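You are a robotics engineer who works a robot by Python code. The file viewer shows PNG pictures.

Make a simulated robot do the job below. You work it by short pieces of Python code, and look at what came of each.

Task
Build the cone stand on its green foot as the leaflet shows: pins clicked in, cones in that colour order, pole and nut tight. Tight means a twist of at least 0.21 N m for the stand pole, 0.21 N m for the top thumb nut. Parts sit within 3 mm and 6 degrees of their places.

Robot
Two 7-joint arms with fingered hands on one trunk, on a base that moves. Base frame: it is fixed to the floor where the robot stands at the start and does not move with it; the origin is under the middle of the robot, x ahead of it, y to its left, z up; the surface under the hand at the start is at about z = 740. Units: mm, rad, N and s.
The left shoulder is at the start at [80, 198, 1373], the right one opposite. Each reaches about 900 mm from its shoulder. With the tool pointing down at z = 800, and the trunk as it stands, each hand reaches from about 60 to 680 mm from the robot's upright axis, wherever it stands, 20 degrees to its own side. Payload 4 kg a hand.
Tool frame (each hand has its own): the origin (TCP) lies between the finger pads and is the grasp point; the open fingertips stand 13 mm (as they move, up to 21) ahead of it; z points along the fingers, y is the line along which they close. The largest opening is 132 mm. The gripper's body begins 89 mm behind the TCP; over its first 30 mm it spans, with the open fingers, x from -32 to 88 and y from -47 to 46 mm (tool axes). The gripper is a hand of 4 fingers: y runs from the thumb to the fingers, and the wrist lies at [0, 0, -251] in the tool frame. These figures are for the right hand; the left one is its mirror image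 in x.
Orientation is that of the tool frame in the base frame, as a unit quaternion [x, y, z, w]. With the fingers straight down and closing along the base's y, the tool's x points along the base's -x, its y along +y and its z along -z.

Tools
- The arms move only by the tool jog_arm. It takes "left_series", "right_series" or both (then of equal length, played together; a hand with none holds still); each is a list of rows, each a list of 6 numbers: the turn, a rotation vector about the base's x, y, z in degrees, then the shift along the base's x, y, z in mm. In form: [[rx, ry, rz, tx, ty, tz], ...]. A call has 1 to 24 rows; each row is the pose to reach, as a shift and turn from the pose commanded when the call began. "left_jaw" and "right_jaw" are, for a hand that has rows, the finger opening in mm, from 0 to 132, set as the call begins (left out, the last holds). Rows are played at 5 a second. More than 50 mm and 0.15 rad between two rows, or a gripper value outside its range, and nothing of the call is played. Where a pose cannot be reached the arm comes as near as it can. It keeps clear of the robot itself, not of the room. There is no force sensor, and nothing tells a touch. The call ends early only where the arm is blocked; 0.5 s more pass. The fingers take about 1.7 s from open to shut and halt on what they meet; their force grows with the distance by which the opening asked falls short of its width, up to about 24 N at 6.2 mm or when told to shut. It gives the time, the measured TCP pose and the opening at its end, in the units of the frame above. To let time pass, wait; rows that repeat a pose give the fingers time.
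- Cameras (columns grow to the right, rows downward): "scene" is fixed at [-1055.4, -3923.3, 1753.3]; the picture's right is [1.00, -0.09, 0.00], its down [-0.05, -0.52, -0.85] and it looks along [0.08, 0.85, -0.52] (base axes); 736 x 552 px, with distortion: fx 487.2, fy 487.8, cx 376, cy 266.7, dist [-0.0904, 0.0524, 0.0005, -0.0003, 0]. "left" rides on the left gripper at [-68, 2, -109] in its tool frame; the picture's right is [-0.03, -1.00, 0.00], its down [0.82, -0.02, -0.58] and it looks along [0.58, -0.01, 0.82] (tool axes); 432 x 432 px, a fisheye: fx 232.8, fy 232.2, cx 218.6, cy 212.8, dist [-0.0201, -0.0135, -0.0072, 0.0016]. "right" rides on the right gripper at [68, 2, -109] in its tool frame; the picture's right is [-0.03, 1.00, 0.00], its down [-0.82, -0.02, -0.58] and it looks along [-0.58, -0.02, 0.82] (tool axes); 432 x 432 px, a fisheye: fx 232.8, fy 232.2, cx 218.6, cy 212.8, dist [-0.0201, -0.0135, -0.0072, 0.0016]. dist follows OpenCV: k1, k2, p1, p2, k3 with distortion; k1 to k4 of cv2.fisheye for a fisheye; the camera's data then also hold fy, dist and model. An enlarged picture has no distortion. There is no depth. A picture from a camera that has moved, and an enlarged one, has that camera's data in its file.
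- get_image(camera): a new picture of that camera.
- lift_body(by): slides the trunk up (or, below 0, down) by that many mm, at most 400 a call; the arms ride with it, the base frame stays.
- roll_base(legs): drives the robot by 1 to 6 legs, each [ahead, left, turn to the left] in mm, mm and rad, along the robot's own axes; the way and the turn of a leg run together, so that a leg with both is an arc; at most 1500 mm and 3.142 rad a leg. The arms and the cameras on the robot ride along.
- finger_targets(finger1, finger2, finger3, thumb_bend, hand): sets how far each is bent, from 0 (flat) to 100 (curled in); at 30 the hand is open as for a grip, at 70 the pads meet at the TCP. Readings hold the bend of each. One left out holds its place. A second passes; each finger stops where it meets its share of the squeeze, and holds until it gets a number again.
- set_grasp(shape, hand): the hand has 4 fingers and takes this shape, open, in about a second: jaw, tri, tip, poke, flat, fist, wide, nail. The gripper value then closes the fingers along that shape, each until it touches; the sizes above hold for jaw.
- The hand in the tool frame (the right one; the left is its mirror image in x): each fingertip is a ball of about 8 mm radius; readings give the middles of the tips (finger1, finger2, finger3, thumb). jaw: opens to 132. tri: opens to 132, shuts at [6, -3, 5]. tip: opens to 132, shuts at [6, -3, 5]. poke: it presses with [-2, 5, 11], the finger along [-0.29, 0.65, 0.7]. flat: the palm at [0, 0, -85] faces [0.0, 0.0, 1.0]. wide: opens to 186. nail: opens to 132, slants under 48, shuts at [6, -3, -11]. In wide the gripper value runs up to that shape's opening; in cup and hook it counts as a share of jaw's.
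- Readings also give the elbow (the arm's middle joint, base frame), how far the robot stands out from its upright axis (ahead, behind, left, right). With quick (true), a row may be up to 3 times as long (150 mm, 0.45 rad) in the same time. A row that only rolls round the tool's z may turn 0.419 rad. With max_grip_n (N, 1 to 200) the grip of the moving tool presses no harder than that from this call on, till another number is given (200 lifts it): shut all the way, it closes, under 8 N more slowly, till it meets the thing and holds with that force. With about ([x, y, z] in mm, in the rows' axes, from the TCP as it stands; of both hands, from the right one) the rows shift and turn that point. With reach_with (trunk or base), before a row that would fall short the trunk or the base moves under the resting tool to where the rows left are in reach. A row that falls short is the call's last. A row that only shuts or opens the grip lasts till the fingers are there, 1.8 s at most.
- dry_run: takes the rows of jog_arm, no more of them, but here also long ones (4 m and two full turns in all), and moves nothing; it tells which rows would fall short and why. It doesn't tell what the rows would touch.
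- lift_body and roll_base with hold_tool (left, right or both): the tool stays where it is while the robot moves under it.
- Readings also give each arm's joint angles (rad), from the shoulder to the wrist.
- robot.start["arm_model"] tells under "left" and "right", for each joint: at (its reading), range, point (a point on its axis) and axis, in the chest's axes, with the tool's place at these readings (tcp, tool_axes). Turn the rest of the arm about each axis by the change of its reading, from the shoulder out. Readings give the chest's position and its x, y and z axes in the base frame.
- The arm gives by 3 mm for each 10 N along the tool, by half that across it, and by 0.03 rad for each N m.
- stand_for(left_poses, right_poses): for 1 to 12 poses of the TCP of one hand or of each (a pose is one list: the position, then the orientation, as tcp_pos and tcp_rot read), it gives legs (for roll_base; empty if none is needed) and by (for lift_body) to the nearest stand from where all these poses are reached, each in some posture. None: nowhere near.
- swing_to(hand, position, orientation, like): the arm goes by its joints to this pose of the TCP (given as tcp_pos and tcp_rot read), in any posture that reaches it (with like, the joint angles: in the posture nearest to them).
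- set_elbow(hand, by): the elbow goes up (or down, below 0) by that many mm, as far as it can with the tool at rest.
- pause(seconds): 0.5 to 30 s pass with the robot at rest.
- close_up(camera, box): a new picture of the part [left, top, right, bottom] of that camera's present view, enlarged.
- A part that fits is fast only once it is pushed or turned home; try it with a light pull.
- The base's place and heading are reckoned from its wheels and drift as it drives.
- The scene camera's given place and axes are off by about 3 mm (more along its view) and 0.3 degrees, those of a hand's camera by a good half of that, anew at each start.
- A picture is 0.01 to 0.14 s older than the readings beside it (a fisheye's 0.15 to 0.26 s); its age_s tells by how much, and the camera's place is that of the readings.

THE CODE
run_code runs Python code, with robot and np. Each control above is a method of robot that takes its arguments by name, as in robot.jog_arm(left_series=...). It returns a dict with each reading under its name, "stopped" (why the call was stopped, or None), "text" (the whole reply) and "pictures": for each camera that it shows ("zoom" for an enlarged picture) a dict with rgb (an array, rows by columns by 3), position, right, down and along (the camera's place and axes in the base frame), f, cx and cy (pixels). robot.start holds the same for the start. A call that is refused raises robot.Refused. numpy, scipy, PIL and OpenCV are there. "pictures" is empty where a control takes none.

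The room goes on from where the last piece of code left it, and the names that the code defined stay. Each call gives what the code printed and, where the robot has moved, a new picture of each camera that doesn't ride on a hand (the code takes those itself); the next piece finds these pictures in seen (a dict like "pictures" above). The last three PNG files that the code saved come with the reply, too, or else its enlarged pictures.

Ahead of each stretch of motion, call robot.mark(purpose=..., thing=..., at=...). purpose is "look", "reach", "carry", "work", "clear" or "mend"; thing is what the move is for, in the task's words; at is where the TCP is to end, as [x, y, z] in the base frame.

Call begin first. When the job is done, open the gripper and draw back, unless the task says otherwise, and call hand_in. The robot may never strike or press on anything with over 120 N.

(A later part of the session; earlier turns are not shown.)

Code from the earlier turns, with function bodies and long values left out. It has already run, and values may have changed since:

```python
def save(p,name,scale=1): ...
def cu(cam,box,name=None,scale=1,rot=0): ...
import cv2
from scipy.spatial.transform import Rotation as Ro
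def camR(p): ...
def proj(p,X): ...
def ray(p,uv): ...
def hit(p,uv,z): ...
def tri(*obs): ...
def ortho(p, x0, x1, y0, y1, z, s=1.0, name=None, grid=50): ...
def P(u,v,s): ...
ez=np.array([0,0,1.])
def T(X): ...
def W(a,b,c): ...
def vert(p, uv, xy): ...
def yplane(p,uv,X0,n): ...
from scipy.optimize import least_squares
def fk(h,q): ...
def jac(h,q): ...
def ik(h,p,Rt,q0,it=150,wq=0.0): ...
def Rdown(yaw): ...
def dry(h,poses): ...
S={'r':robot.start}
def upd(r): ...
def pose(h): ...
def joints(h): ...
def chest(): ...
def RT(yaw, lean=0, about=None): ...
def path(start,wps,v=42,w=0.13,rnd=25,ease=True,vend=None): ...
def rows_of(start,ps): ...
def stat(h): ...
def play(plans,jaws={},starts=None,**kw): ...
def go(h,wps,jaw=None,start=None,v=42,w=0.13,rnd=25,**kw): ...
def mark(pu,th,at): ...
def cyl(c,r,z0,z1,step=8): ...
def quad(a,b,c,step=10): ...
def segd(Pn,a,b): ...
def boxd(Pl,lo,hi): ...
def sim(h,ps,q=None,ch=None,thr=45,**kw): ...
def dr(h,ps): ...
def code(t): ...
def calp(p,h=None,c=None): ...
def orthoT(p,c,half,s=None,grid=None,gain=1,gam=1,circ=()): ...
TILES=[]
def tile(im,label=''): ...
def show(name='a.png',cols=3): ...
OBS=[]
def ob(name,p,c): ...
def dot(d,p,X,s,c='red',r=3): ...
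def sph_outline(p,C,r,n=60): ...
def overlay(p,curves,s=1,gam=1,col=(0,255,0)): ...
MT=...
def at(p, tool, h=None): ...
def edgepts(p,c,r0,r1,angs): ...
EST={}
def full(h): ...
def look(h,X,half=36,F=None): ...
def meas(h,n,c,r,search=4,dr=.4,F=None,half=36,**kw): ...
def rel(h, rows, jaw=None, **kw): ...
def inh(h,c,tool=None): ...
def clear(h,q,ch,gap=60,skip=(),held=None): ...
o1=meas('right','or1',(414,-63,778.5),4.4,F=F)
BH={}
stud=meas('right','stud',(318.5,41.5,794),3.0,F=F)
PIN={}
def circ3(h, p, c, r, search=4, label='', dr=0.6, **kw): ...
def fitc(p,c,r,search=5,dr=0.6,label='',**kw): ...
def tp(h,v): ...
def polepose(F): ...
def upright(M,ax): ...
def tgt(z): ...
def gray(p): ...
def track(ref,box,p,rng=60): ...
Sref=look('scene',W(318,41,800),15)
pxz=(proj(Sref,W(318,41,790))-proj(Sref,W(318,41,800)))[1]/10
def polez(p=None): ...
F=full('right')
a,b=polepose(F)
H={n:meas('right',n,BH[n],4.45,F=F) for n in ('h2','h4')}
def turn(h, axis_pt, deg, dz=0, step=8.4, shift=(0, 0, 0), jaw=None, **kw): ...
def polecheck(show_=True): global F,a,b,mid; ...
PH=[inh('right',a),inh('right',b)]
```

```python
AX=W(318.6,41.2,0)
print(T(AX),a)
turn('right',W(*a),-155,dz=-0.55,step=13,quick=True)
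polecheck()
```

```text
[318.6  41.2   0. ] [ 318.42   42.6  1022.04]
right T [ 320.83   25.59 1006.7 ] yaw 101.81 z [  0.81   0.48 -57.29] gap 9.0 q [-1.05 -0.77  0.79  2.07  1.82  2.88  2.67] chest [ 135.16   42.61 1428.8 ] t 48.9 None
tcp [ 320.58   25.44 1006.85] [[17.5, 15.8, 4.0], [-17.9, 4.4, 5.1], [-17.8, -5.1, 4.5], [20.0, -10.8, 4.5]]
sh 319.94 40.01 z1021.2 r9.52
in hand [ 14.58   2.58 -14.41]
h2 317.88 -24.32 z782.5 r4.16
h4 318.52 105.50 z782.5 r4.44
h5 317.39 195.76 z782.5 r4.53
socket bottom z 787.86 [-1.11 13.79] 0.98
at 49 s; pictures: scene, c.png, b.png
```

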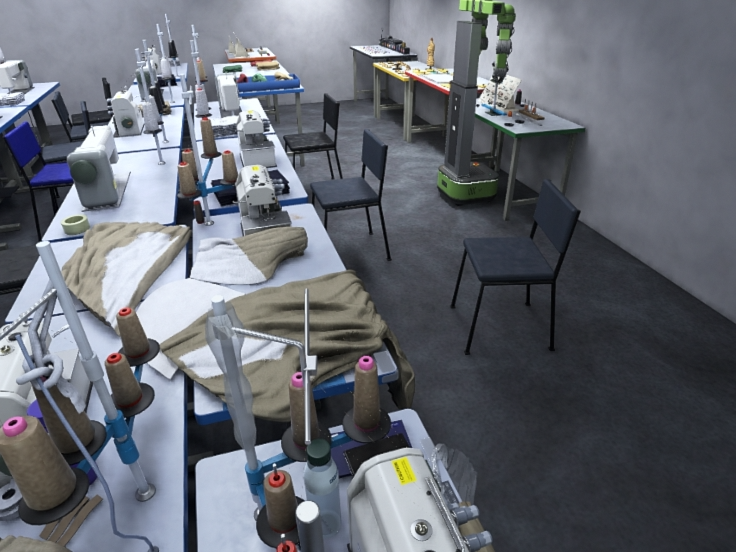

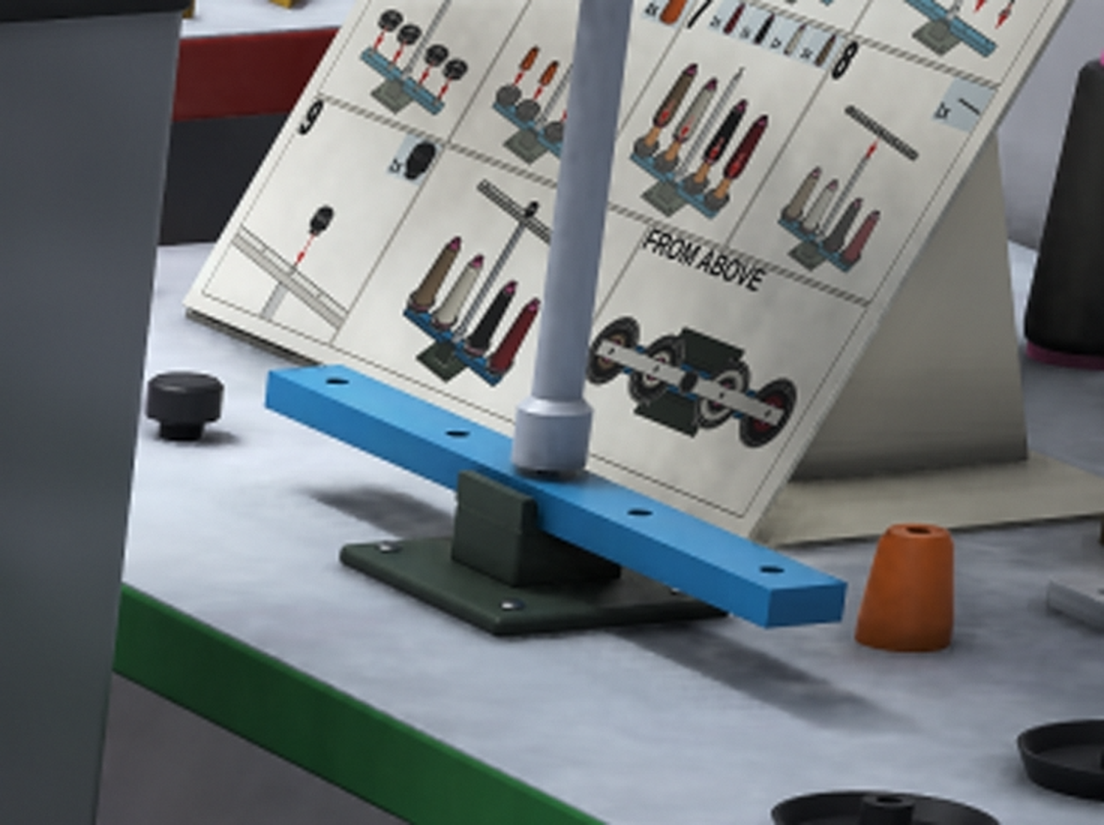

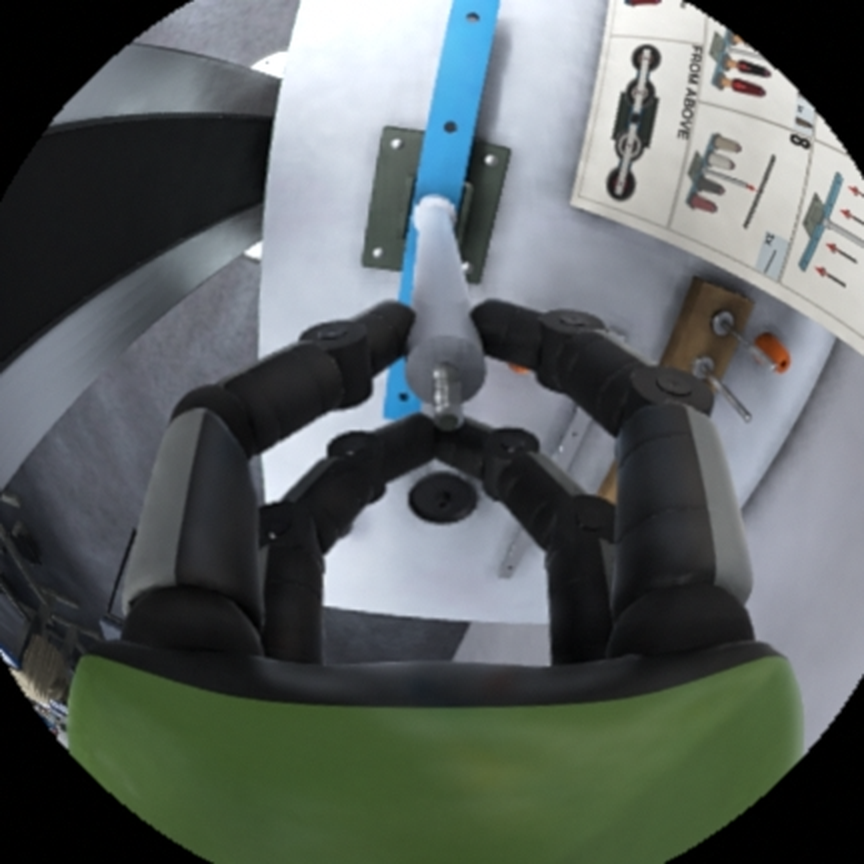

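```python
def orbit(h,axis_xy,hold,yaw0,yaw1,z0,z1,step=20,blend=3):
    # tool upright; the tool point `hold` stays on the vertical axis; the start's offset fades over the first rows
    n=int(np.ceil(abs(yaw1-yaw0)/step));ps=[];p0,M0=EST[h]
    def ideal(f):
        M=RT(yaw0+(yaw1-yaw0)*f);return W(axis_xy[0],axis_xy[1],z0+(z1-z0)*f)-M@np.array([hold[0],hold[1],0]),M
    pi,Mi=ideal(0);dp=p0-pi;rv=Ro.from_matrix(Mi.T@M0).as_rotvec()
    for k in range(1,n+1):
        p_,M=ideal(k/n);w=max(0,1-k/blend);ps.append((p_+dp*w,M@Ro.from_rotvec(rv*w).as_matrix()))
    return ps
def yaw_of(h): x=T(EST[h][1][:,0]);return np.degrees(np.arctan2(x[1],x[0]))
rel('right',[[0,0,1.2]],jaw=36)
polecheck(False)
y0=yaw_of('right')
ps=orbit('right',a,(17.6,0.8),y0,y0+325,T(EST['right'][0])[2],1005.5)
t=dr('right',ps)
if 'every row' in t:
    play({'right':ps},{},{'right':EST['right']},quick=True)
    polecheck()
```

```text
right T [ 319.29   26.96 1005.8 ] yaw 101.81 z [  0.81   0.48 -57.29] gap 12.1 q [-1.05 -0.77  0.78  2.06  1.82  2.88  2.67] chest [ 135.17   43.12 1428.7 ] t 49.6 None
tcp [ 319.21   26.92 1005.45] [[17.8, 19.0, 5.5], [-17.5, 5.7, 5.1], [-18.3, -7.7, 5.0], [18.3, -14.3, 4.0]]
sh 320.06 39.81 z1019.8 r9.60
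in hand [ 13.06   3.69 -15.19]
h2 319.94 -25.28 z782.5 r4.29
h4 318.48 105.68 z782.5 r4.38
h5 317.05 195.69 z782.5 r4.52
socket bottom z 787.86 [-1.03 13.8 ] 0.98
right hand would fall short: row 10, 11, 12, 13, 14, 15, 16, 17, 18 (row 10: joint 6, 7 at its end (1 is at the shoulder); short by 4.0 mm and 2.688 rad; another posture of the arm reaches the last pose; with reach_with the robot looks for a place from which the rows are in reach)
at 50 s; pictures: scene, 377_zoom.png, 378_zoom.png, 379_zoom.png
```

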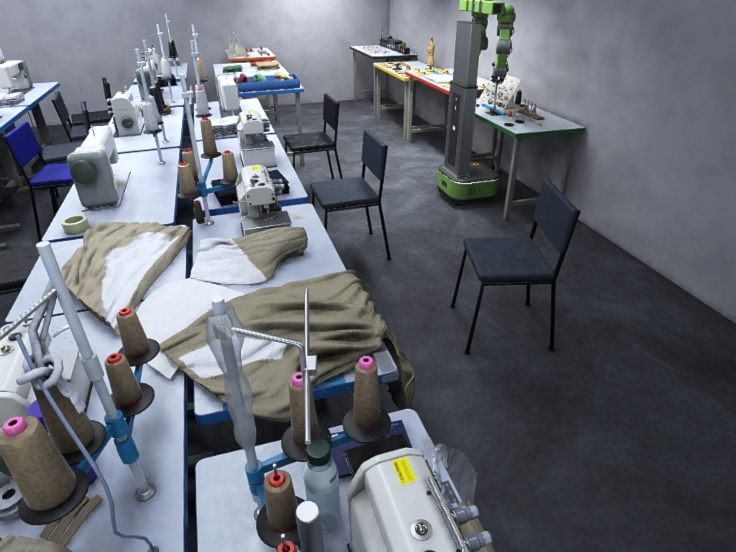

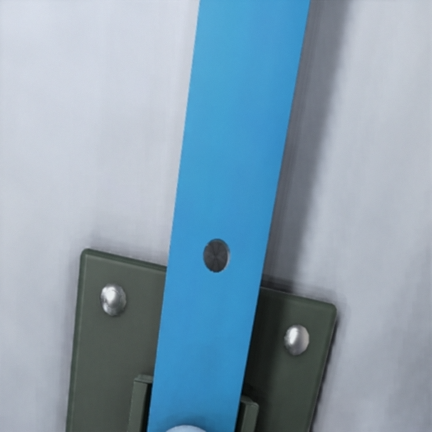

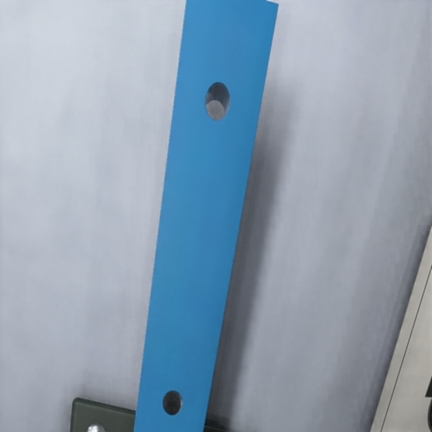

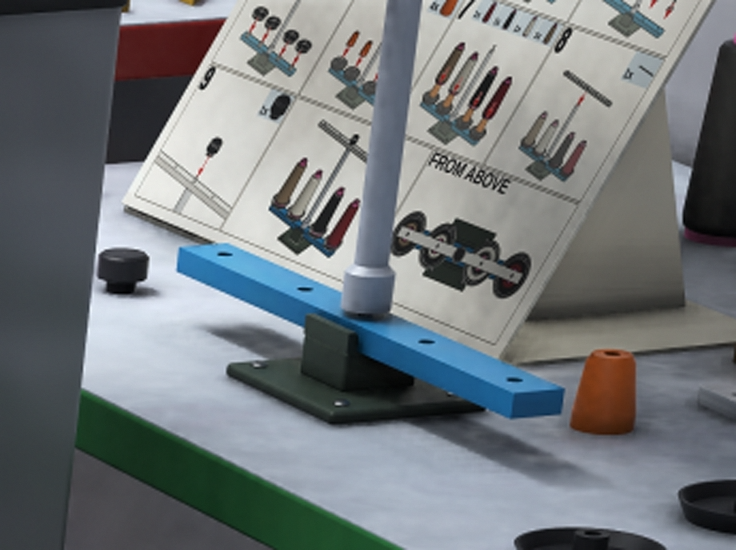

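```python
def rows_of(start,ps):
    out=[];prev=np.zeros(3)
    for a_,b_ in ps:
        rv=Ro.from_matrix(b_@start[1].T).as_rotvec();n=np.linalg.norm(rv)
        if n>1e-6: rv=min([rv,rv*(1-2*np.pi/n)],key=lambda v:np.linalg.norm(v-prev))
        prev=rv;out.append([float(x) for x in np.r_[np.degrees(rv),a_-start[0]]])
    return out
r=upd(robot.pause(seconds=0.5));print(r['right_finger_gap'])
polecheck(False)
y0=yaw_of('right')
ps=orbit('right',a,(17.6,0.8),y0,y0+322,T(EST['right'][0])[2],1005.5)
t=dr('right',ps)
if 'every row' in t and r['right_finger_gap']>28:
    play({'right':ps},{},{'right':EST['right']},quick=True)
    polecheck()
```

```text
35.8
tcp [ 318.54   26.11 1005.65] [[17.9, 26.3, 4.2], [-17.1, 25.3, 5.0], [-18.8, -25.9, 5.8], [18.9, -26.0, 5.2]]
sh 319.66 39.49 z1020.0 r9.58
in hand [ 13.37   4.06 -14.99]
h2 319.41 -21.42 z782.5 r4.23
h4 317.80 105.16 z782.5 r4.35
h5 316.41 195.18 z782.5 r4.52
socket bottom z 787.86 [-1.04 13.79] 0.98
every row is in reach
right T [ 311.64   23.99 1005.1 ] yaw 64.24 z [ -0.31  -0.15 -57.3 ] gap 35.5 q [-1.07 -1.18  1.32  1.75  2.22  2.42 -2.54] chest [ 135.87   42.55 1422.  ] t 54.2 None
tcp [ 312.04   23.99 1005.24] [[18.3, 26.3, 5.1], [-17.1, 25.3, 5.0], [-18.8, -25.9, 5.8], [18.9, -26.0, 5.2]]
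sh 317.46 38.92 z1019.3 r9.71
in hand [ 16.83  -1.58 -16.22]
h2 324.13 -26.02 z782.5 r4.50
h4 311.12 102.94 z782.5 r4.05
h5 320.37 195.85 z782.5 r4.05
socket bottom z 787.85 [-1.05 13.82] 0.99
at 54 s; pictures: scene, c.png, b.png
```

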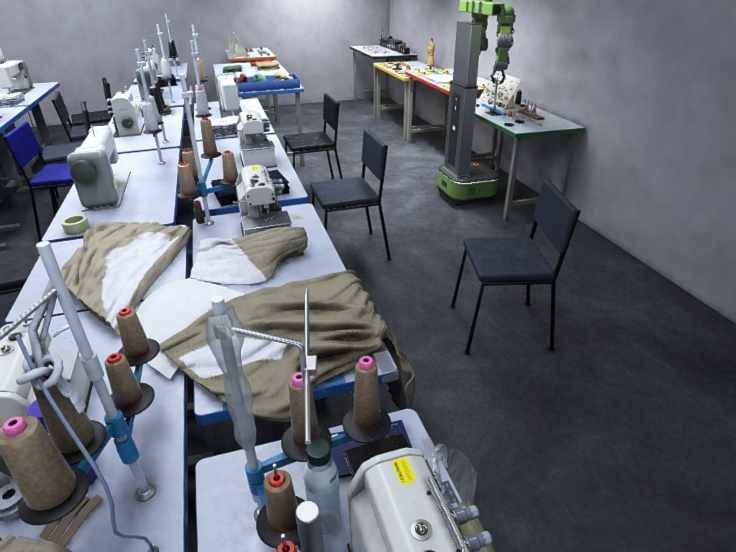

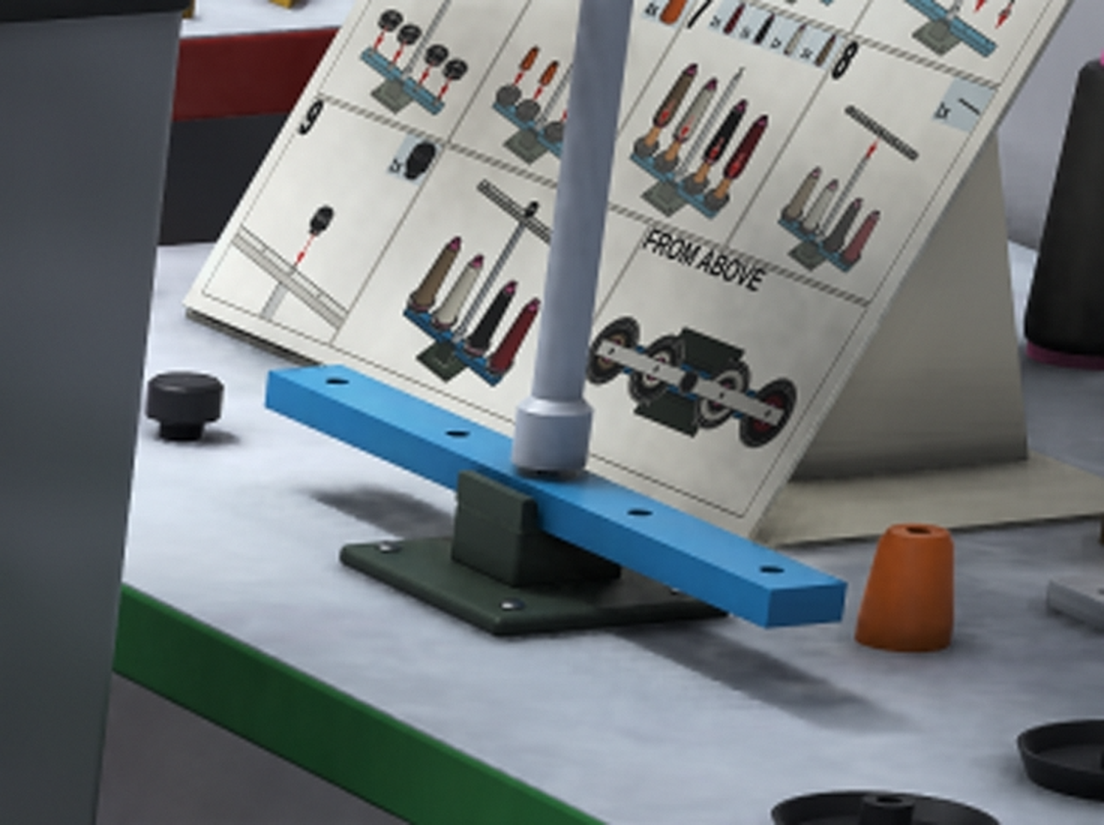

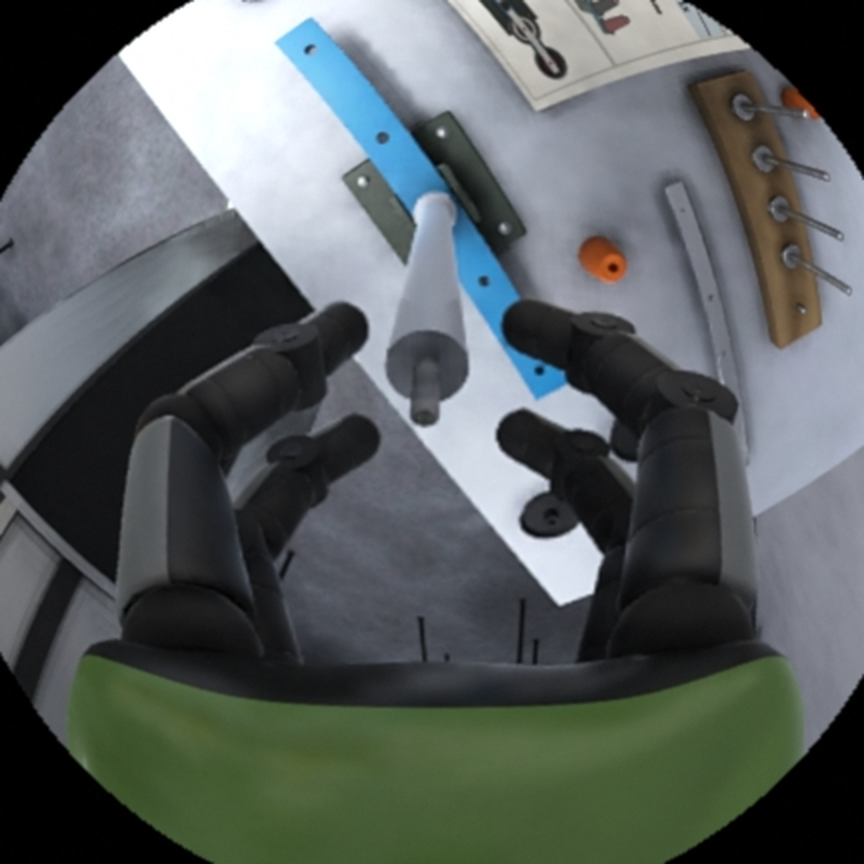

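```python
def settle(): return upd(robot.pause(seconds=0.5))
def polecheck(show_=True,sock=False):
    global a,b,F
    F=full('right');print('tcp',T(EST['right'][0]),S['r']['right_fingertips'])
    c=tp('right',PH[0]);a=circ3('right',look('right',W(*c),36,F=F),c,9.5,5,'sh');print('in hand',inh('right',a))
    TILES.clear();p=polez()
    if show_: save(p,'c.png',1.5);save(F,'b.png',2)
polecheck(False)
for n in ('h2','h4'): meas('right',n,BH[n],4.45,F=F,search=8)
show()
```

```text
tcp [ 312.04   23.99 1005.24] [[18.3, 26.3, 5.1], [-17.1, 25.3, 5.0], [-18.8, -25.9, 5.8], [18.9, -26.0, 5.2]]
sh 317.46 38.92 z1019.3 r9.71
in hand [ 16.83  -1.58 -16.22]
socket bottom z 787.85 [-1.05 13.82] 0.99
h2 324.13 -26.01 z782.5 r4.50
h4 310.25 103.36 z782.5 r4.54
at 54 s; pictures: a.png
```

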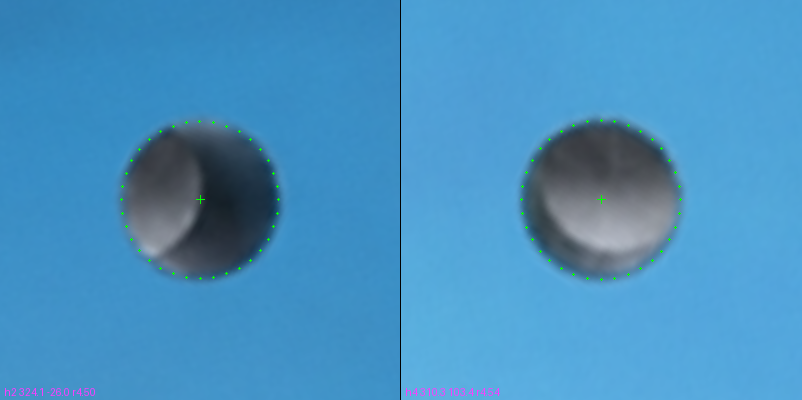

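```python
_full=full;LASTT=[None]
def full(h):
    if S['r']['time']!=LASTT[0]:
        settle();LASTT[0]=S['r']['time']
    return _full(h)
polecheck(False)
for n in ('h2','h4'): meas('right',n,BH[n],4.45,F=F,search=8)
show()
```

```text
tcp [ 312.19   23.97 1005.3 ] [[18.3, 26.3, 5.1], [-17.1, 25.3, 5.0], [-18.8, -25.9, 5.8], [18.9, -26.0, 5.2]]
sh 318.15 38.62 z1019.4 r9.73
in hand [ 16.89  -1.06 -16.42]
socket bottom z 787.85 [-1.04 13.82] 0.99
h2 319.54 -25.30 z782.5 r4.47
h4 317.23 105.01 z782.5 r4.53
at 55 s; pictures: scene, a.png
```

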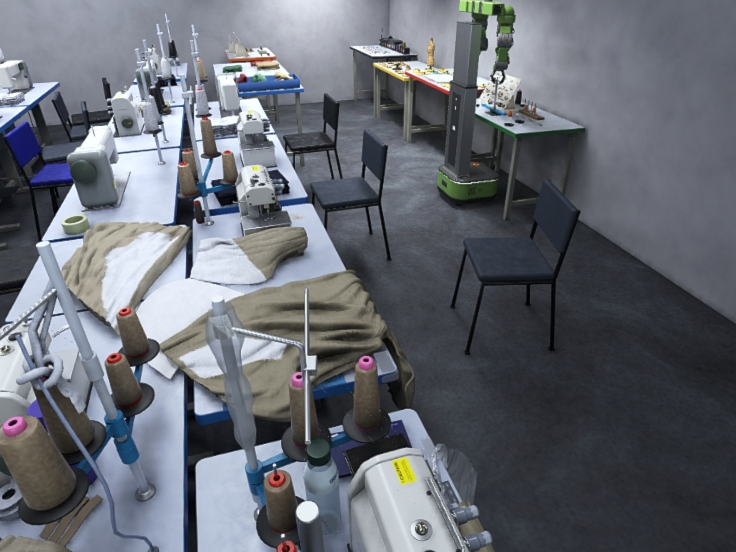

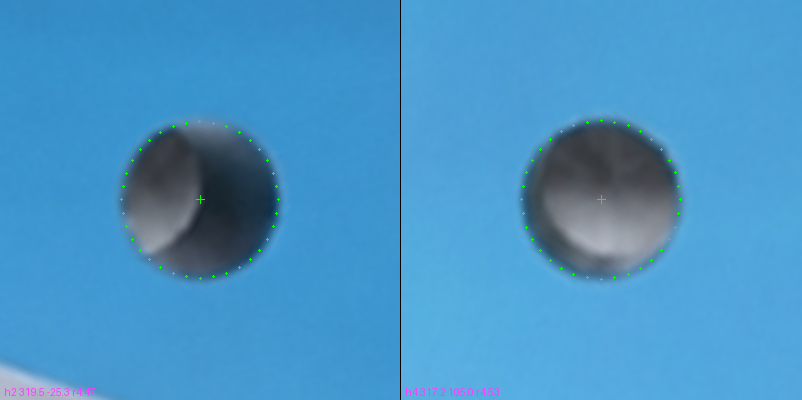

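```python
def bundle(h,names,obs,x0z=None,verbose=True):
    data=[(n,p,uv) for n,p,uv in obs if n in names and p['hand']==h]
    keys=[];
    for n,p,uv in data:
        k=tuple(np.round(p['tool'][0],3))
        if k not in keys: keys.append(k)
    rays=[]
    for n,p,uv in data:
        d=np.array([(uv[0]-p['cx'])/p['f'],(uv[1]-p['cy'])/p['f'],1]);rays.append((n,keys.index(tuple(np.round(p['tool'][0],3))),p['tool'],d/np.linalg.norm(d)))
    N=sorted({r_[0] for r_ in rays});X0=np.array([W(*names[n]) for n in N])
    def res(v,det=False):
        m=v[:6];X=X0+v[6:6+3*len(N)].reshape(-1,3);E=v[6+3*len(N):].reshape(-1,6);o=[]
        Rm=Ro.from_rotvec(m[3:]/1000).as_matrix()@MT[h][1];RE=Ro.from_rotvec(E[:,3:]/1000).as_matrix()
        for n,k,(p0,M0),d in rays:
            M=RE[k]@M0;c=(M@Rm).T@(X[N.index(n)]-(p0+E[k,:3]+M@(MT[h][0]+m[:3])))
            o+=list((c/np.linalg.norm(c)-d)/0.0007)
        if det: return np.array(o).reshape(-1,3)
        return np.r_[o,m[:2]/2,m[2]/0.3,m[3:]/3,(E[:,:3]/0.5).ravel(),(E[:,3:]/2).ravel(),(X-X0).ravel()/8]
    s_=least_squares(res,np.zeros(6+3*len(N)+6*len(keys)),loss='soft_l1',f_scale=1.5)
    e=np.linalg.norm(res(s_.x,True),axis=1)
    print('mount',s_.x[:6],'views',len(keys),'bad',[(rays[i][0],rays[i][1],round(e[i])) for i in np.where(e>3)[0]])
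    X=X0+s_.x[6:6+3*len(N)].reshape(-1,3)
    if verbose:
        for n,x in zip(N,X): print(n,T(x),sum(r_[0]==n for r_ in rays))
        print(s_.x[6+3*len(N):].reshape(-1,6))
    return s_.x[:6]
names={k:v for k,v in BH.items()};names.update(stud=stud,or1=o1,or2=(692,-3,779),or3=(676,87,779),pin0col=PIN[0][1],pin1col=PIN[1][1],pin2col=PIN[2][1],b2=(763.5,-158,753),b3=(765,-94,753),b4=(766.5,-30,753))
for i,(n,p,uv) in enumerate(OBS): print(i,n,np.round(T(p['tool'][0])).astype(int).tolist(),T(hit(p,uv,names[n][2]))[:2]) if n in names else None
```

```text
0 b2 [742, -97, 811] [ 764.28 -158.58]
1 b3 [742, -97, 811] [765.69 -93.6 ]
2 b4 [742, -97, 811] [767.25 -28.79]
4 or2 [742, -97, 811] [691.2   -1.73]
5 or3 [742, -97, 811] [674.56  89.45]
6 b2 [761, -94, 757] [ 763.67 -157.97]
7 b3 [761, -94, 757] [765.22 -93.43]
8 b4 [761, -94, 757] [766.85 -28.94]
9 b2 [761, -93, 755] [ 760.49 -157.45]
10 b3 [761, -93, 755] [762.12 -93.44]
11 b4 [761, -93, 755] [763.74 -29.46]
15 stud [349, 63, 845] [318.49  41.89]
20 or1 [349, 63, 845] [413.37 -64.36]
28 h1 [336, 26, 889] [ 321.02 -114.22]
29 h2 [336, 26, 889] [319.41 -24.43]
30 h4 [336, 26, 889] [317.25 105.02]
31 h5 [336, 26, 889] [315.69 194.36]
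32 stud [336, 26, 889] [318.34  40.95]
37 pin0col [590, -200, 1051] [ 599.28 -138.04]
39 pin1col [590, -200, 1051] [599.18 -87.91]
41 pin2col [590, -200, 1051] [598.9  -37.87]
48 pin0col [581, -198, 981] [ 601.85 -138.03]
49 pin1col [581, -198, 981] [601.73 -88.21]
50 pin2col [581, -198, 981] [601.6 -38.1]
51 or2 [581, -198, 981] [693.97  -2.2 ]
52 or3 [581, -198, 981] [677.19  89.58]
55 h1 [309, 28, 1024] [ 316.99 -110.46]
56 h2 [309, 28, 1024] [320.28 -23.36]
57 h4 [309, 28, 1024] [316.91 106.11]
58 h2 [309, 29, 1014] [319.54 -24.26]
59 h4 [309, 29, 1014] [317.25 104.83]
60 h2 [309, 28, 1008] [319.96 -23.65]
61 h4 [309, 28, 1008] [317.66 105.93]
62 h2 [309, 28, 1007] [319.99 -24.77]
63 h4 [309, 28, 1007] [317.44 104.85]
64 h1 [324, 56, 1008] [ 324.64 -110.17]
65 h2 [324, 56, 1008] [316.11 -23.51]
66 h4 [324, 56, 1008] [314.25 103.98]
67 h2 [321, 25, 1007] [317.88 -24.32]
68 h4 [321, 25, 1007] [318.52 105.5 ]
69 h5 [321, 25, 1007] [317.39 195.76]
70 h2 [319, 27, 1005] [319.94 -25.28]
71 h4 [319, 27, 1005] [318.48 105.68]
72 h5 [319, 27, 1005] [317.05 195.69]
73 h2 [319, 26, 1006] [319.41 -21.42]
74 h4 [319, 26, 1006] [317.8  105.16]
75 h5 [319, 26, 1006] [316.41 195.18]
76 h2 [312, 24, 1005] [324.13 -26.02]
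77 h4 [312, 24, 1005] [311.12 102.94]
78 h5 [312, 24, 1005] [320.37 195.85]
79 h2 [312, 24, 1005] [324.13 -26.01]
80 h4 [312, 24, 1005] [310.25 103.36]
81 h2 [312, 24, 1005] [319.54 -25.3 ]
82 h4 [312, 24, 1005] [317.23 105.01]
at 55 s; pictures: none, as the robot has not moved
```

```python
MT['right'][0]=np.array([67.8,2.1,-110.8]);MT['left'][0]=np.array([-68.3,1.0,-109.6])
for n in BH: BH[n][2]=784.3
OBS.clear()
def holes(h='right',F=None,which=None):
    F=F or full(h);out={}
    for n in which or BH:
        uv=proj(F,W(*BH[n]))
        if which or ((uv[1]<140 or (abs(uv[0]-218)>30 and uv[1]<145)) and np.hypot(*(uv-[218,213]))<205): out[n]=meas(h,n,BH[n],4.5,F=F,search=5)
    return out
PH[0]=np.array([18,0,-17.]);polecheck(False);holes(F=F,which=('h2','h4','h5'))
def regrip_turn(deg,split=None,hold=(18,0.6)):
    v=inh('right',a);d=T(EST['right'][1]@np.array([v[0]-hold[0],v[1]-hold[1],0]));d[2]=0
    if np.linalg.norm(d)>0.7: rel('right',[d],jaw=0)
    rel('right',[[0,0,0]],jaw=0)
    polecheck(False)
    for dg in (split or [deg]):
        turn('right',W(*a),-dg,dz=-1.22*dg/360,step=16,quick=True)
        polecheck(False);holes(F=F)
    TILES.clear()
regrip_turn(320,[160,160])
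save(F,'b.png',2)
```

```text
tcp [ 312.19   23.97 1005.3 ] [[18.3, 26.3, 5.1], [-17.1, 25.3, 5.0], [-18.8, -25.9, 5.8], [18.9, -26.0, 5.2]]
sh 318.93 40.13 z1022.2 r9.65
in hand [ 18.16  -1.05 -18.45]
socket bottom z 787.85 [-1.05 13.81] 0.99
h2 320.10 -24.17 z784.3 r4.50
h4 317.82 106.08 z784.3 r4.55
h5 316.23 196.50 z784.3 r4.47
right T [ 310.3    23.07 1005.6 ] yaw 63.92 z [ -0.36  -0.3  -57.3 ] gap 22.7 q [-1.07 -1.18  1.32  1.75  2.21  2.43 -2.54] chest [ 135.87   42.55 1422.  ] t 55.4 None
right T [ 310.47   22.92 1005.5 ] yaw 63.92 z [ -0.36  -0.3  -57.3 ] gap 11.7 q [-1.07 -1.18  1.32  1.75  2.21  2.43 -2.54] chest [ 135.96   42.53 1422.  ] t 56.3 None
tcp [ 311.16   23.22 1004.13] [[17.4, 14.2, 4.0], [-17.6, 3.5, 5.8], [-18.7, -6.2, 3.3], [18.1, -14.3, 4.8]]
sh 319.01 39.82 z1021.0 r9.59
in hand [ 18.68  -0.28 -17.88]
socket bottom z 787.85 [-1.05 13.81] 0.99
right T [ 321.3    61.38 1004.5 ] yaw -95.96 z [  0.03   0.16 -57.3 ] gap 9.5 q [-1.11 -0.83  1.05  1.79  2.    2.69  0.08] chest [ 135.6    42.71 1426.2 ] t 59.3 None
tcp [ 320.35   60.3  1004.62] [[17.4, 14.2, 4.0], [-18.2, 3.2, 4.7], [-18.7, -6.2, 3.3], [18.1, -14.3, 4.8]]
sh 318.61 41.90 z1021.5 r9.59
in hand [ 18.89  -0.1  -17.88]
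socket bottom z 787.26 [-1.27 14.89] 0.99
h2 319.89 -24.41 z784.3 r4.44
right T [ 323.72   22.98 1004.5 ] yaw 103.55 z [ -0.32  -0.33 -57.3 ] gap 9.5 q [-1.02 -0.87  0.96  1.95  1.9   2.81  2.68] chest [ 134.88   42.26 1421.2 ] t 62.2 None
tcp [ 324.18   23.22 1004.11] [[17.4, 14.2, 4.0], [-18.2, 3.2, 4.7], [-18.7, -6.2, 3.3], [18.1, -14.3, 4.8]]
sh 319.68 40.72 z1021.1 r9.63
in hand [ 18.7   -0.31 -18.26]
socket bottom z 786.73 [-1.37 15.86] 0.98
h4 317.54 106.39 z784.3 r4.44
at 63 s; pictures: scene, b.png
```

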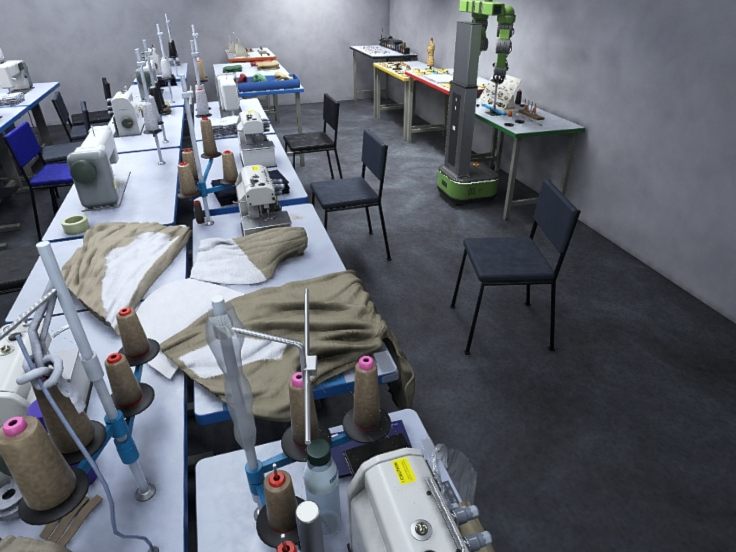

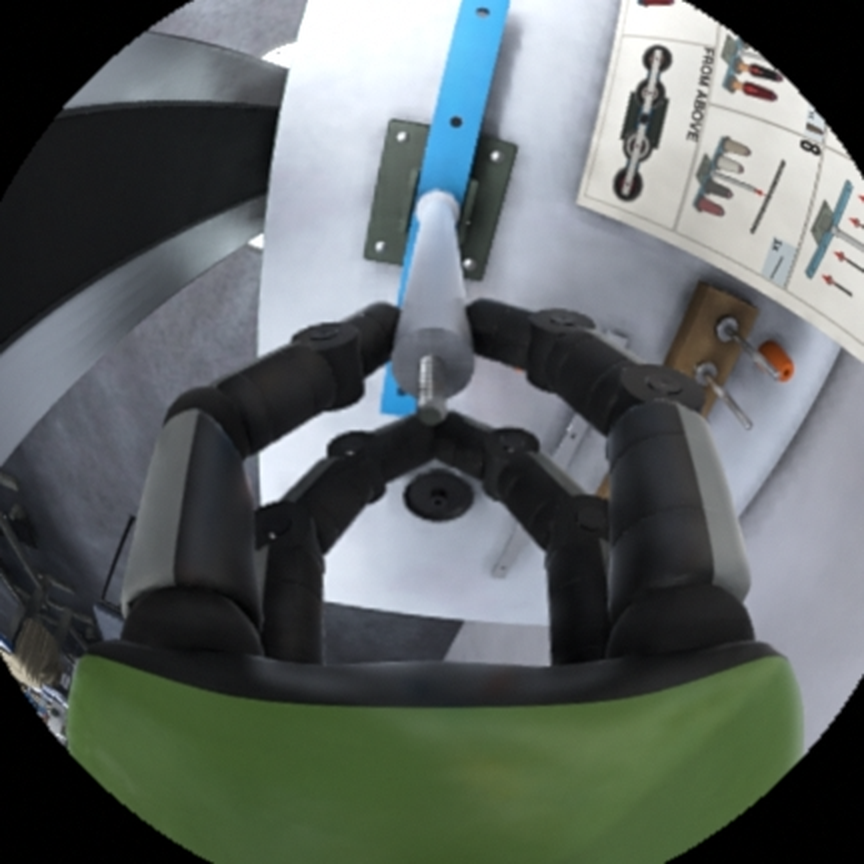

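```python
def rewind(deg=320,hold=(18.2,0)):
    rel('right',[[0,0,0]],jaw=36)
    polecheck(False)
    y0=yaw_of('right');z=T(EST['right'][0])[2]
    ps=orbit('right',a,hold,y0,y0+deg,z,z,step=22)
    play({'right':ps},{},{'right':EST['right']},quick=True)
    polecheck(False);holes(F=F);TILES.clear()
def regrip_turn(deg,split=None,hold=(18.2,0)):
    v=inh('right',a);d=T(EST['right'][1]@np.array([v[0]-hold[0],v[1]-hold[1],0]));d[2]=0
    if np.linalg.norm(d)>0.9: rel('right',[d],jaw=0)
    rel('right',[[0,0,0]],jaw=0)
    polecheck(False)
    for dg in (split or [deg]):
        turn('right',W(*a),-dg,dz=-1.22*dg/360,step=16,quick=True)
        polecheck(False);holes(F=F)
    TILES.clear()
rewind(322)
regrip_turn(322)
save(polez(),'c.png',1.5)
```

```text
right T [ 322.4    23.49 1004.8 ] yaw 103.91 z [ -0.4   -0.25 -57.3 ] gap 37.1 q [-1.02 -0.87  0.96  1.95  1.9   2.81  2.67] chest [ 134.62   42.01 1422.4 ] t 64.4 None
tcp [ 323.28   23.97 1004.68] [[18.6, 25.6, 5.7], [-18.1, 25.9, 5.2], [-17.8, -25.4, 5.3], [19.2, -26.1, 5.0]]
sh 319.26 40.77 z1021.7 r9.55
in hand [ 17.51   0.07 -17.49]
socket bottom z 786.70 [-1.39 15.92] 0.98
right T [ 311.93   23.93 1004.5 ] yaw 66.12 z [  0.26   0.   -57.3 ] gap 37.1 q [-1.07 -1.18  1.32  1.75  2.22  2.41 -2.57] chest [ 133.71   42.53 1421.5 ] t 68.4 None
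tcp [ 311.59   24.1  1005.06] [[18.6, 25.6, 5.7], [-18.1, 25.9, 5.2], [-17.8, -25.4, 5.3], [19.2, -26.1, 5.0]]
sh 318.58 40.16 z1022.1 r9.50
in hand [ 17.56  -0.03 -17.  ]
socket bottom z 786.70 [-1.42 15.92] 0.98
h4 317.13 105.54 z784.3 r4.54
h5 315.40 195.82 z784.3 r4.49
right T [ 311.52   23.92 1004.4 ] yaw 66.03 z [  0.26   0.   -57.3 ] gap 12.1 q [-1.08 -1.18  1.31  1.75  2.22  2.41 -2.56] chest [ 133.78   42.41 1421.5 ] t 70.6 None
tcp [ 311.63   23.9  1004.68] [[18.4, 14.4, 4.4], [-17.7, 4.0, 5.4], [-18.0, -5.5, 5.6], [17.4, -15.5, 4.0]]
sh 318.50 39.91 z1021.7 r9.52
in hand [ 17.54  -0.12 -17.2 ]
socket bottom z 786.69 [-1.41 15.94] 0.98
right T [ 321.91   22.68 1004.6 ] yaw 103.96 z [  0.24  -0.08 -57.3 ] gap 8.9 q [-1.02 -0.84  0.89  2.    1.87  2.83  2.66] chest [ 134.37   44.53 1424.  ] t 76.0 None
tcp [ 323.09   23.11 1004.23] [[18.4, 14.4, 4.4], [-17.7, 4.0, 5.4], [-18.1, -5.0, 5.4], [18.1, -13.9, 5.0]]
sh 319.08 40.65 z1021.2 r9.52
in hand [ 18.07   0.4  -17.2 ]
socket bottom z 785.66 [-1.82 17.83] 0.99
h4 317.63 106.11 z784.3 r4.45
socket bottom z 785.66 [-1.82 17.83] 0.98
at 76 s; pictures: scene, c.png
```

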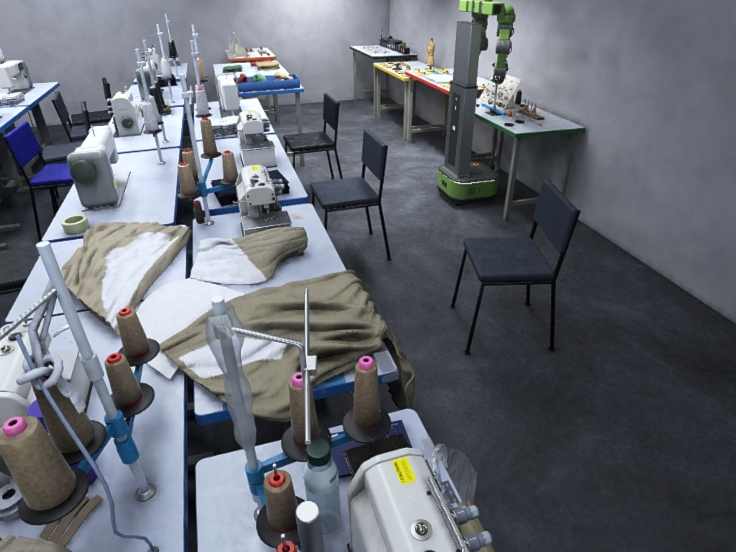

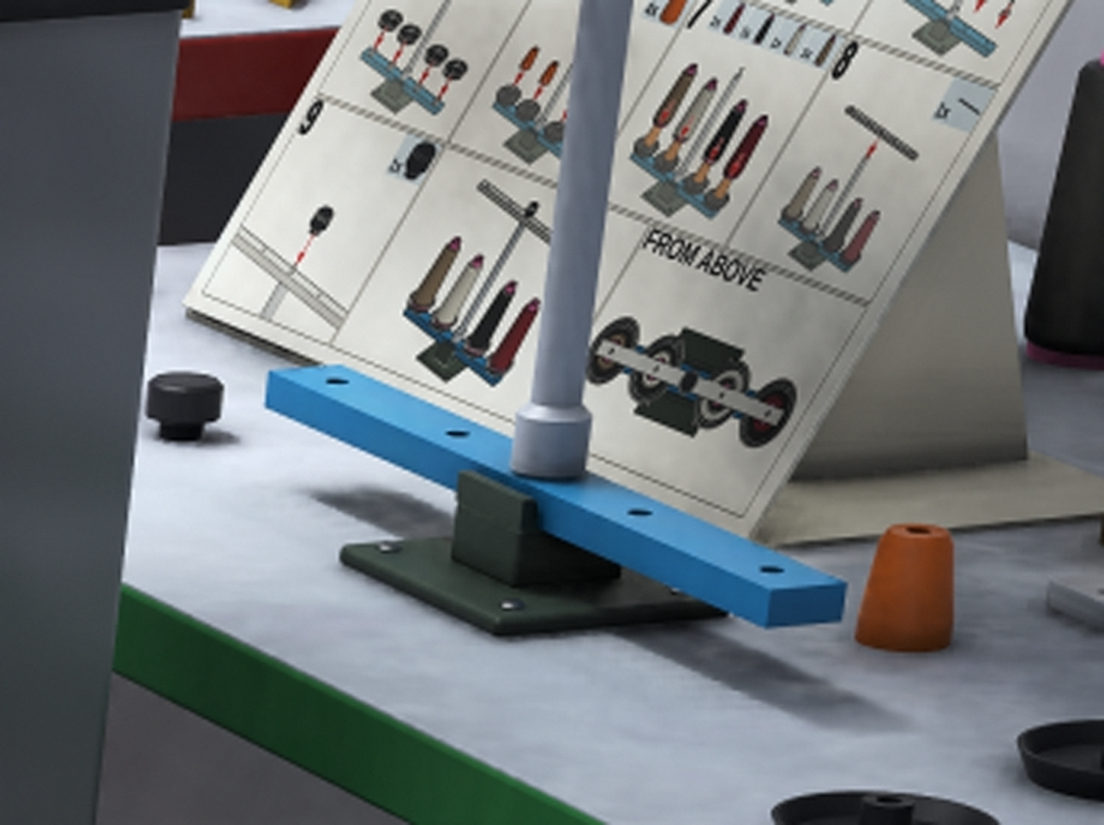

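```python
rewind(322)
def topshot(label=''):
    c=EST['right'][0]+EST['right'][1]@(inh('right',a)+[0,0,-8]);p=look('right',c,28,F=F);SH.append(overlay(p,[],gam=.8));return p
SH=[]
regrip_turn(200);topshot()
z1=track(Sref,(348,245,390,272),look('scene',W(318,41,800),15),40)[0][1]
print('sank',(z1-17.83)/pxz,'of',1.22*200/360)
if (z1-17.83)/pxz>0.58:
    turn('right',W(*a),-122,dz=-0.4,step=12,quick=True);polecheck(False);topshot()
TILES[:]=SH;show()
save(polez(),'c.png',1.5)
```

```text
right T [ 322.58   21.6  1004.8 ] yaw 103.96 z [  0.24  -0.08 -57.3 ] gap 36.8 q [-1.02 -0.84  0.9   2.    1.87  2.83  2.66] chest [ 133.9    42.48 1424.3 ] t 78.0 None
tcp [ 322.99   21.48 1004.64] [[17.9, 26.2, 6.0], [-17.9, 25.7, 5.6], [-18.1, -26.3, 4.8], [18.2, -26.1, 4.5]]
sh 319.17 40.80 z1021.6 r9.44
in hand [ 19.34   1.06 -16.4 ]
socket bottom z 785.66 [-1.81 17.81] 0.98
right T [ 310.5    25.28 1005.5 ] yaw 66.44 z [  0.05  -0.1  -57.3 ] gap 36.1 q [-1.08 -1.18  1.31  1.76  2.23  2.41 -2.57] chest [ 134.46   42.25 1421.9 ] t 82.0 None
tcp [ 311.66   24.9  1005.04] [[17.9, 26.2, 6.0], [-17.9, 25.7, 5.6], [-18.1, -26.3, 4.8], [18.2, -26.1, 4.5]]
sh 319.94 41.78 z1022.0 r9.43
in hand [ 18.43   0.79 -16.3 ]
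socket bottom z 785.65 [-1.81 17.84] 0.98
h4 318.24 106.63 z784.3 r4.53
h5 316.51 196.97 z784.3 r4.48
right T [ 310.45   25.08 1005.5 ] yaw 66.12 z [  0.    0.  -57.3] gap 8.2 q [-1.08 -1.18  1.31  1.76  2.22  2.41 -2.56] chest [ 134.56   42.23 1421.9 ] t 84.0 None
tcp [ 309.91   24.27 1003.99] [[17.6, 14.8, 5.1], [-18.3, 5.5, 4.1], [-18.0, -4.5, 3.7], [17.5, -12.5, 5.4]]
sh 318.19 41.01 z1021.0 r9.47
in hand [ 18.49   0.79 -16.7 ]
socket bottom z 785.64 [-1.8  17.87] 0.99
right T [ 333.72   54.24 1002.9 ] yaw -134.18 z [  0.14  -0.08 -57.3 ] gap 8.3 q [-1.06 -0.83  1.06  1.78  2.01  2.68  0.7 ] chest [ 135.65   43.42 1426.6 ] t 87.6 None
tcp [ 333.41   55.2  1004.14] [[17.6, 14.8, 5.1], [-18.3, 5.5, 4.1], [-18.0, -4.5, 3.7], [19.7, -13.5, 4.9]]
sh 319.53 41.74 z1021.1 r9.43
in hand [ 18.97   0.66 -16.3 ]
socket bottom z 784.97 [-1.95 19.09] 0.99
h1 322.81 -114.30 z784.3 r4.41
h2 321.06 -24.13 z784.3 r4.47
h4 318.45 106.07 z784.3 r4.48
sank 0.6862114208045026 of 0.6777777777777778
right T [ 323.09   22.92 1003.1 ] yaw 103.81 z [ -0.16  -0.33 -57.3 ] gap 7.2 q [-1.02 -0.84  0.91  1.98  1.88  2.83  2.66] chest [ 135.08   40.88 1424.  ] t 90.7 None
tcp [ 323.87   22.36 1003.19] [[17.6, 14.8, 5.1], [-18.3, 5.5, 4.1], [-18.0, -4.5, 3.7], [18.0, -13.4, 5.1]]
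sh 319.71 41.34 z1020.1 r9.49
in hand [ 19.32   0.45 -16.91]
socket bottom z 784.55 [-1.95 19.85] 0.99
socket bottom z 784.55 [-1.94 19.85] 0.99
at 91 s; pictures: scene, a.png, c.png
```

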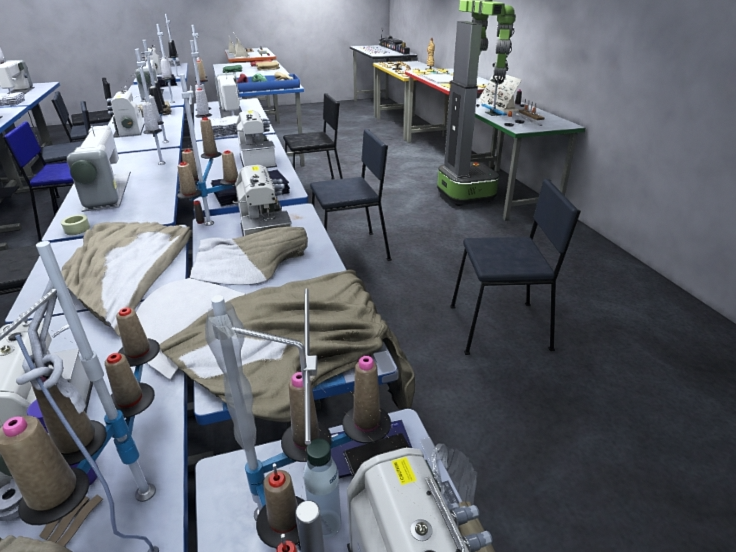

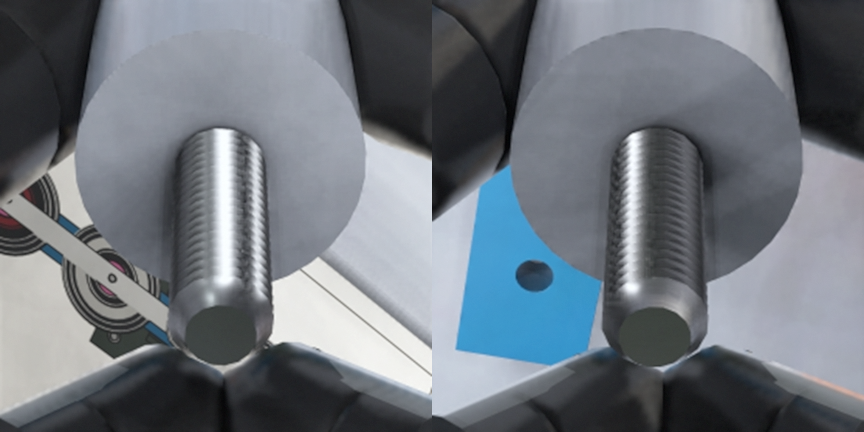

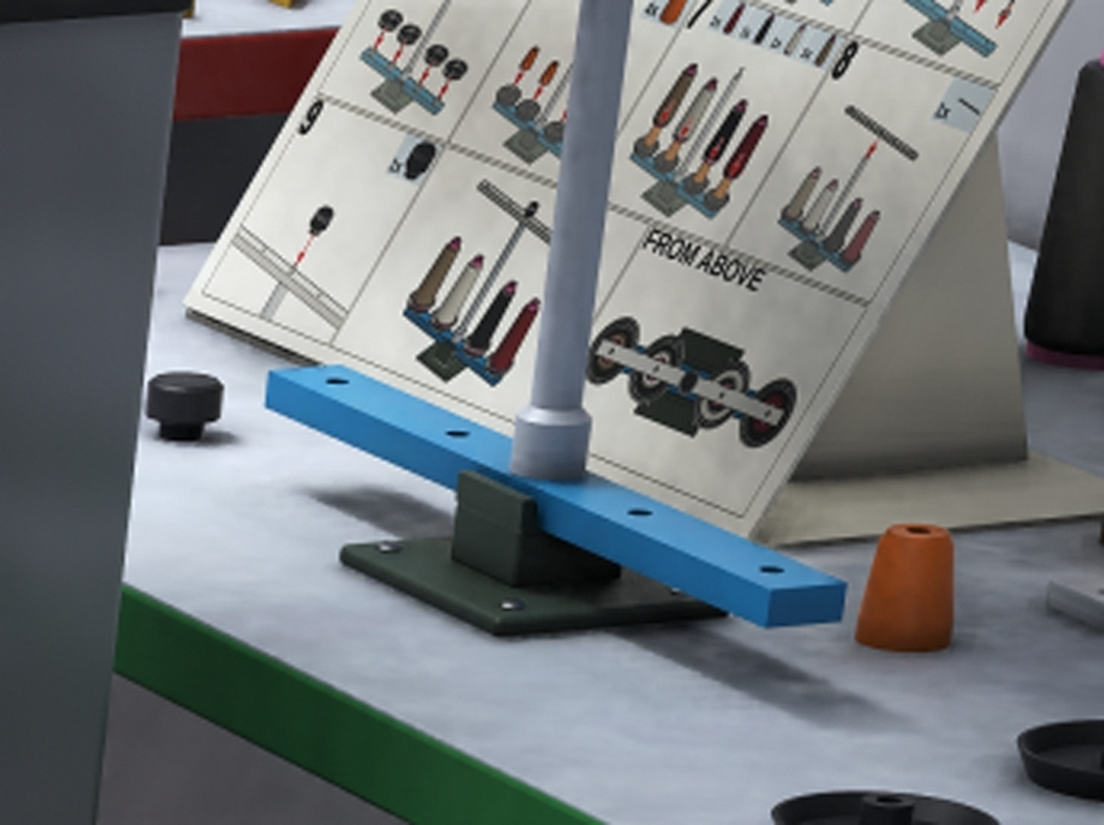

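```python
rewind(240)
SH=[]
def tipshot():
    p=look('right',EST['right'][0]+EST['right'][1]@np.array([18,0,-5.]),60,F=F);return p
v=inh('right',a);d=T(EST['right'][1]@np.array([v[0]-18.2,v[1],0]));d[2]=0
if np.linalg.norm(d)>0.9: rel('right',[d],jaw=0)
rel('right',[[0,0,0]],jaw=0);polecheck(False)
TS=[tipshot()];FS=[F]
turn('right',W(*a),-50,dz=-0.15,step=6);polecheck(False);TS.append(tipshot());FS.append(F)
for p in TS: tile(overlay(p,[],1.5,gam=.7))
show()
```

```text
right T [ 322.47   25.62 1004.9 ] yaw 104.06 z [ -0.08  -0.24 -57.3 ] gap 36.9 q [-1.02 -0.84  0.92  1.97  1.88  2.83  2.66] chest [ 134.14   42.63 1422.8 ] t 92.6 None
tcp [ 323.43   25.31 1004.44] [[18.1, 26.1, 4.6], [-17.9, 26.1, 4.5], [-18.1, -25.2, 5.0], [18.2, -25.9, 5.2]]
sh 318.95 42.04 z1021.4 r9.38
in hand [ 16.65  -0.34 -15.8 ]
socket bottom z 784.53 [-2.   19.89] 0.99
right T [ 300.46   43.77 1004.1 ] yaw -15.83 z [  0.17  -0.28 -57.3 ] gap 36.6 q [-1.17 -1.1   1.3   1.71  2.18  2.46 -1.08] chest [ 136.26   42.46 1421.5 ] t 95.8 None
tcp [ 300.51   43.54 1003.64] [[18.1, 26.1, 4.6], [-17.9, 26.1, 4.5], [-18.3, -26.0, 4.9], [18.2, -25.9, 5.2]]
sh 318.72 40.72 z1020.7 r9.42
in hand [ 17.95  -2.16 -16.22]
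socket bottom z 784.53 [-1.95 19.88] 0.99
h1 321.84 -114.82 z784.3 r4.47
h2 320.03 -24.67 z784.3 r4.53
h4 317.42 105.32 z784.3 r4.52
h5 315.82 195.37 z784.3 r4.48
right T [ 301.28   46.46 1003.8 ] yaw -15.83 z [  0.14  -0.39 -57.3 ] gap 25.8 q [-1.17 -1.1   1.3   1.7   2.18  2.46 -1.08] chest [ 136.46   42.93 1421.6 ] t 96.9 None
right T [ 301.35   46.34 1003.9 ] yaw -15.83 z [  0.17  -0.28 -57.3 ] gap 11.5 q [-1.17 -1.1   1.3   1.7   2.18  2.46 -1.08] chest [ 136.42   42.73 1421.6 ] t 97.8 None
tcp [ 301.93   45.95 1003.66] [[17.6, 16.6, 6.0], [-17.6, 7.2, 5.9], [-18.3, -7.0, 6.0], [18.6, -16.4, 4.7]]
sh 319.12 40.73 z1020.7 r9.46
in hand [ 17.82   0.41 -16.6 ]
socket bottom z 784.55 [-1.96 19.86] 0.99
right T [ 312.35   56.34 1002.5 ] yaw -66.08 z [ -0.07  -0.09 -57.3 ] gap 8.0 q [-1.14 -0.92  1.15  1.75  2.06  2.63 -0.36] chest [ 136.6    42.18 1421.6 ] t 100.5 None
tcp [ 312.42   56.55 1002.5 ] [[18.6, 13.6, 5.6], [-18.4, 4.9, 5.2], [-18.3, -3.9, 4.8], [18.3, -13.6, 4.0]]
sh 318.88 40.94 z1019.5 r9.54
in hand [ 17.12   0.54 -17.39]
socket bottom z 784.37 [-2.2  20.18] 0.99
at 101 s; pictures: scene, a.png
```

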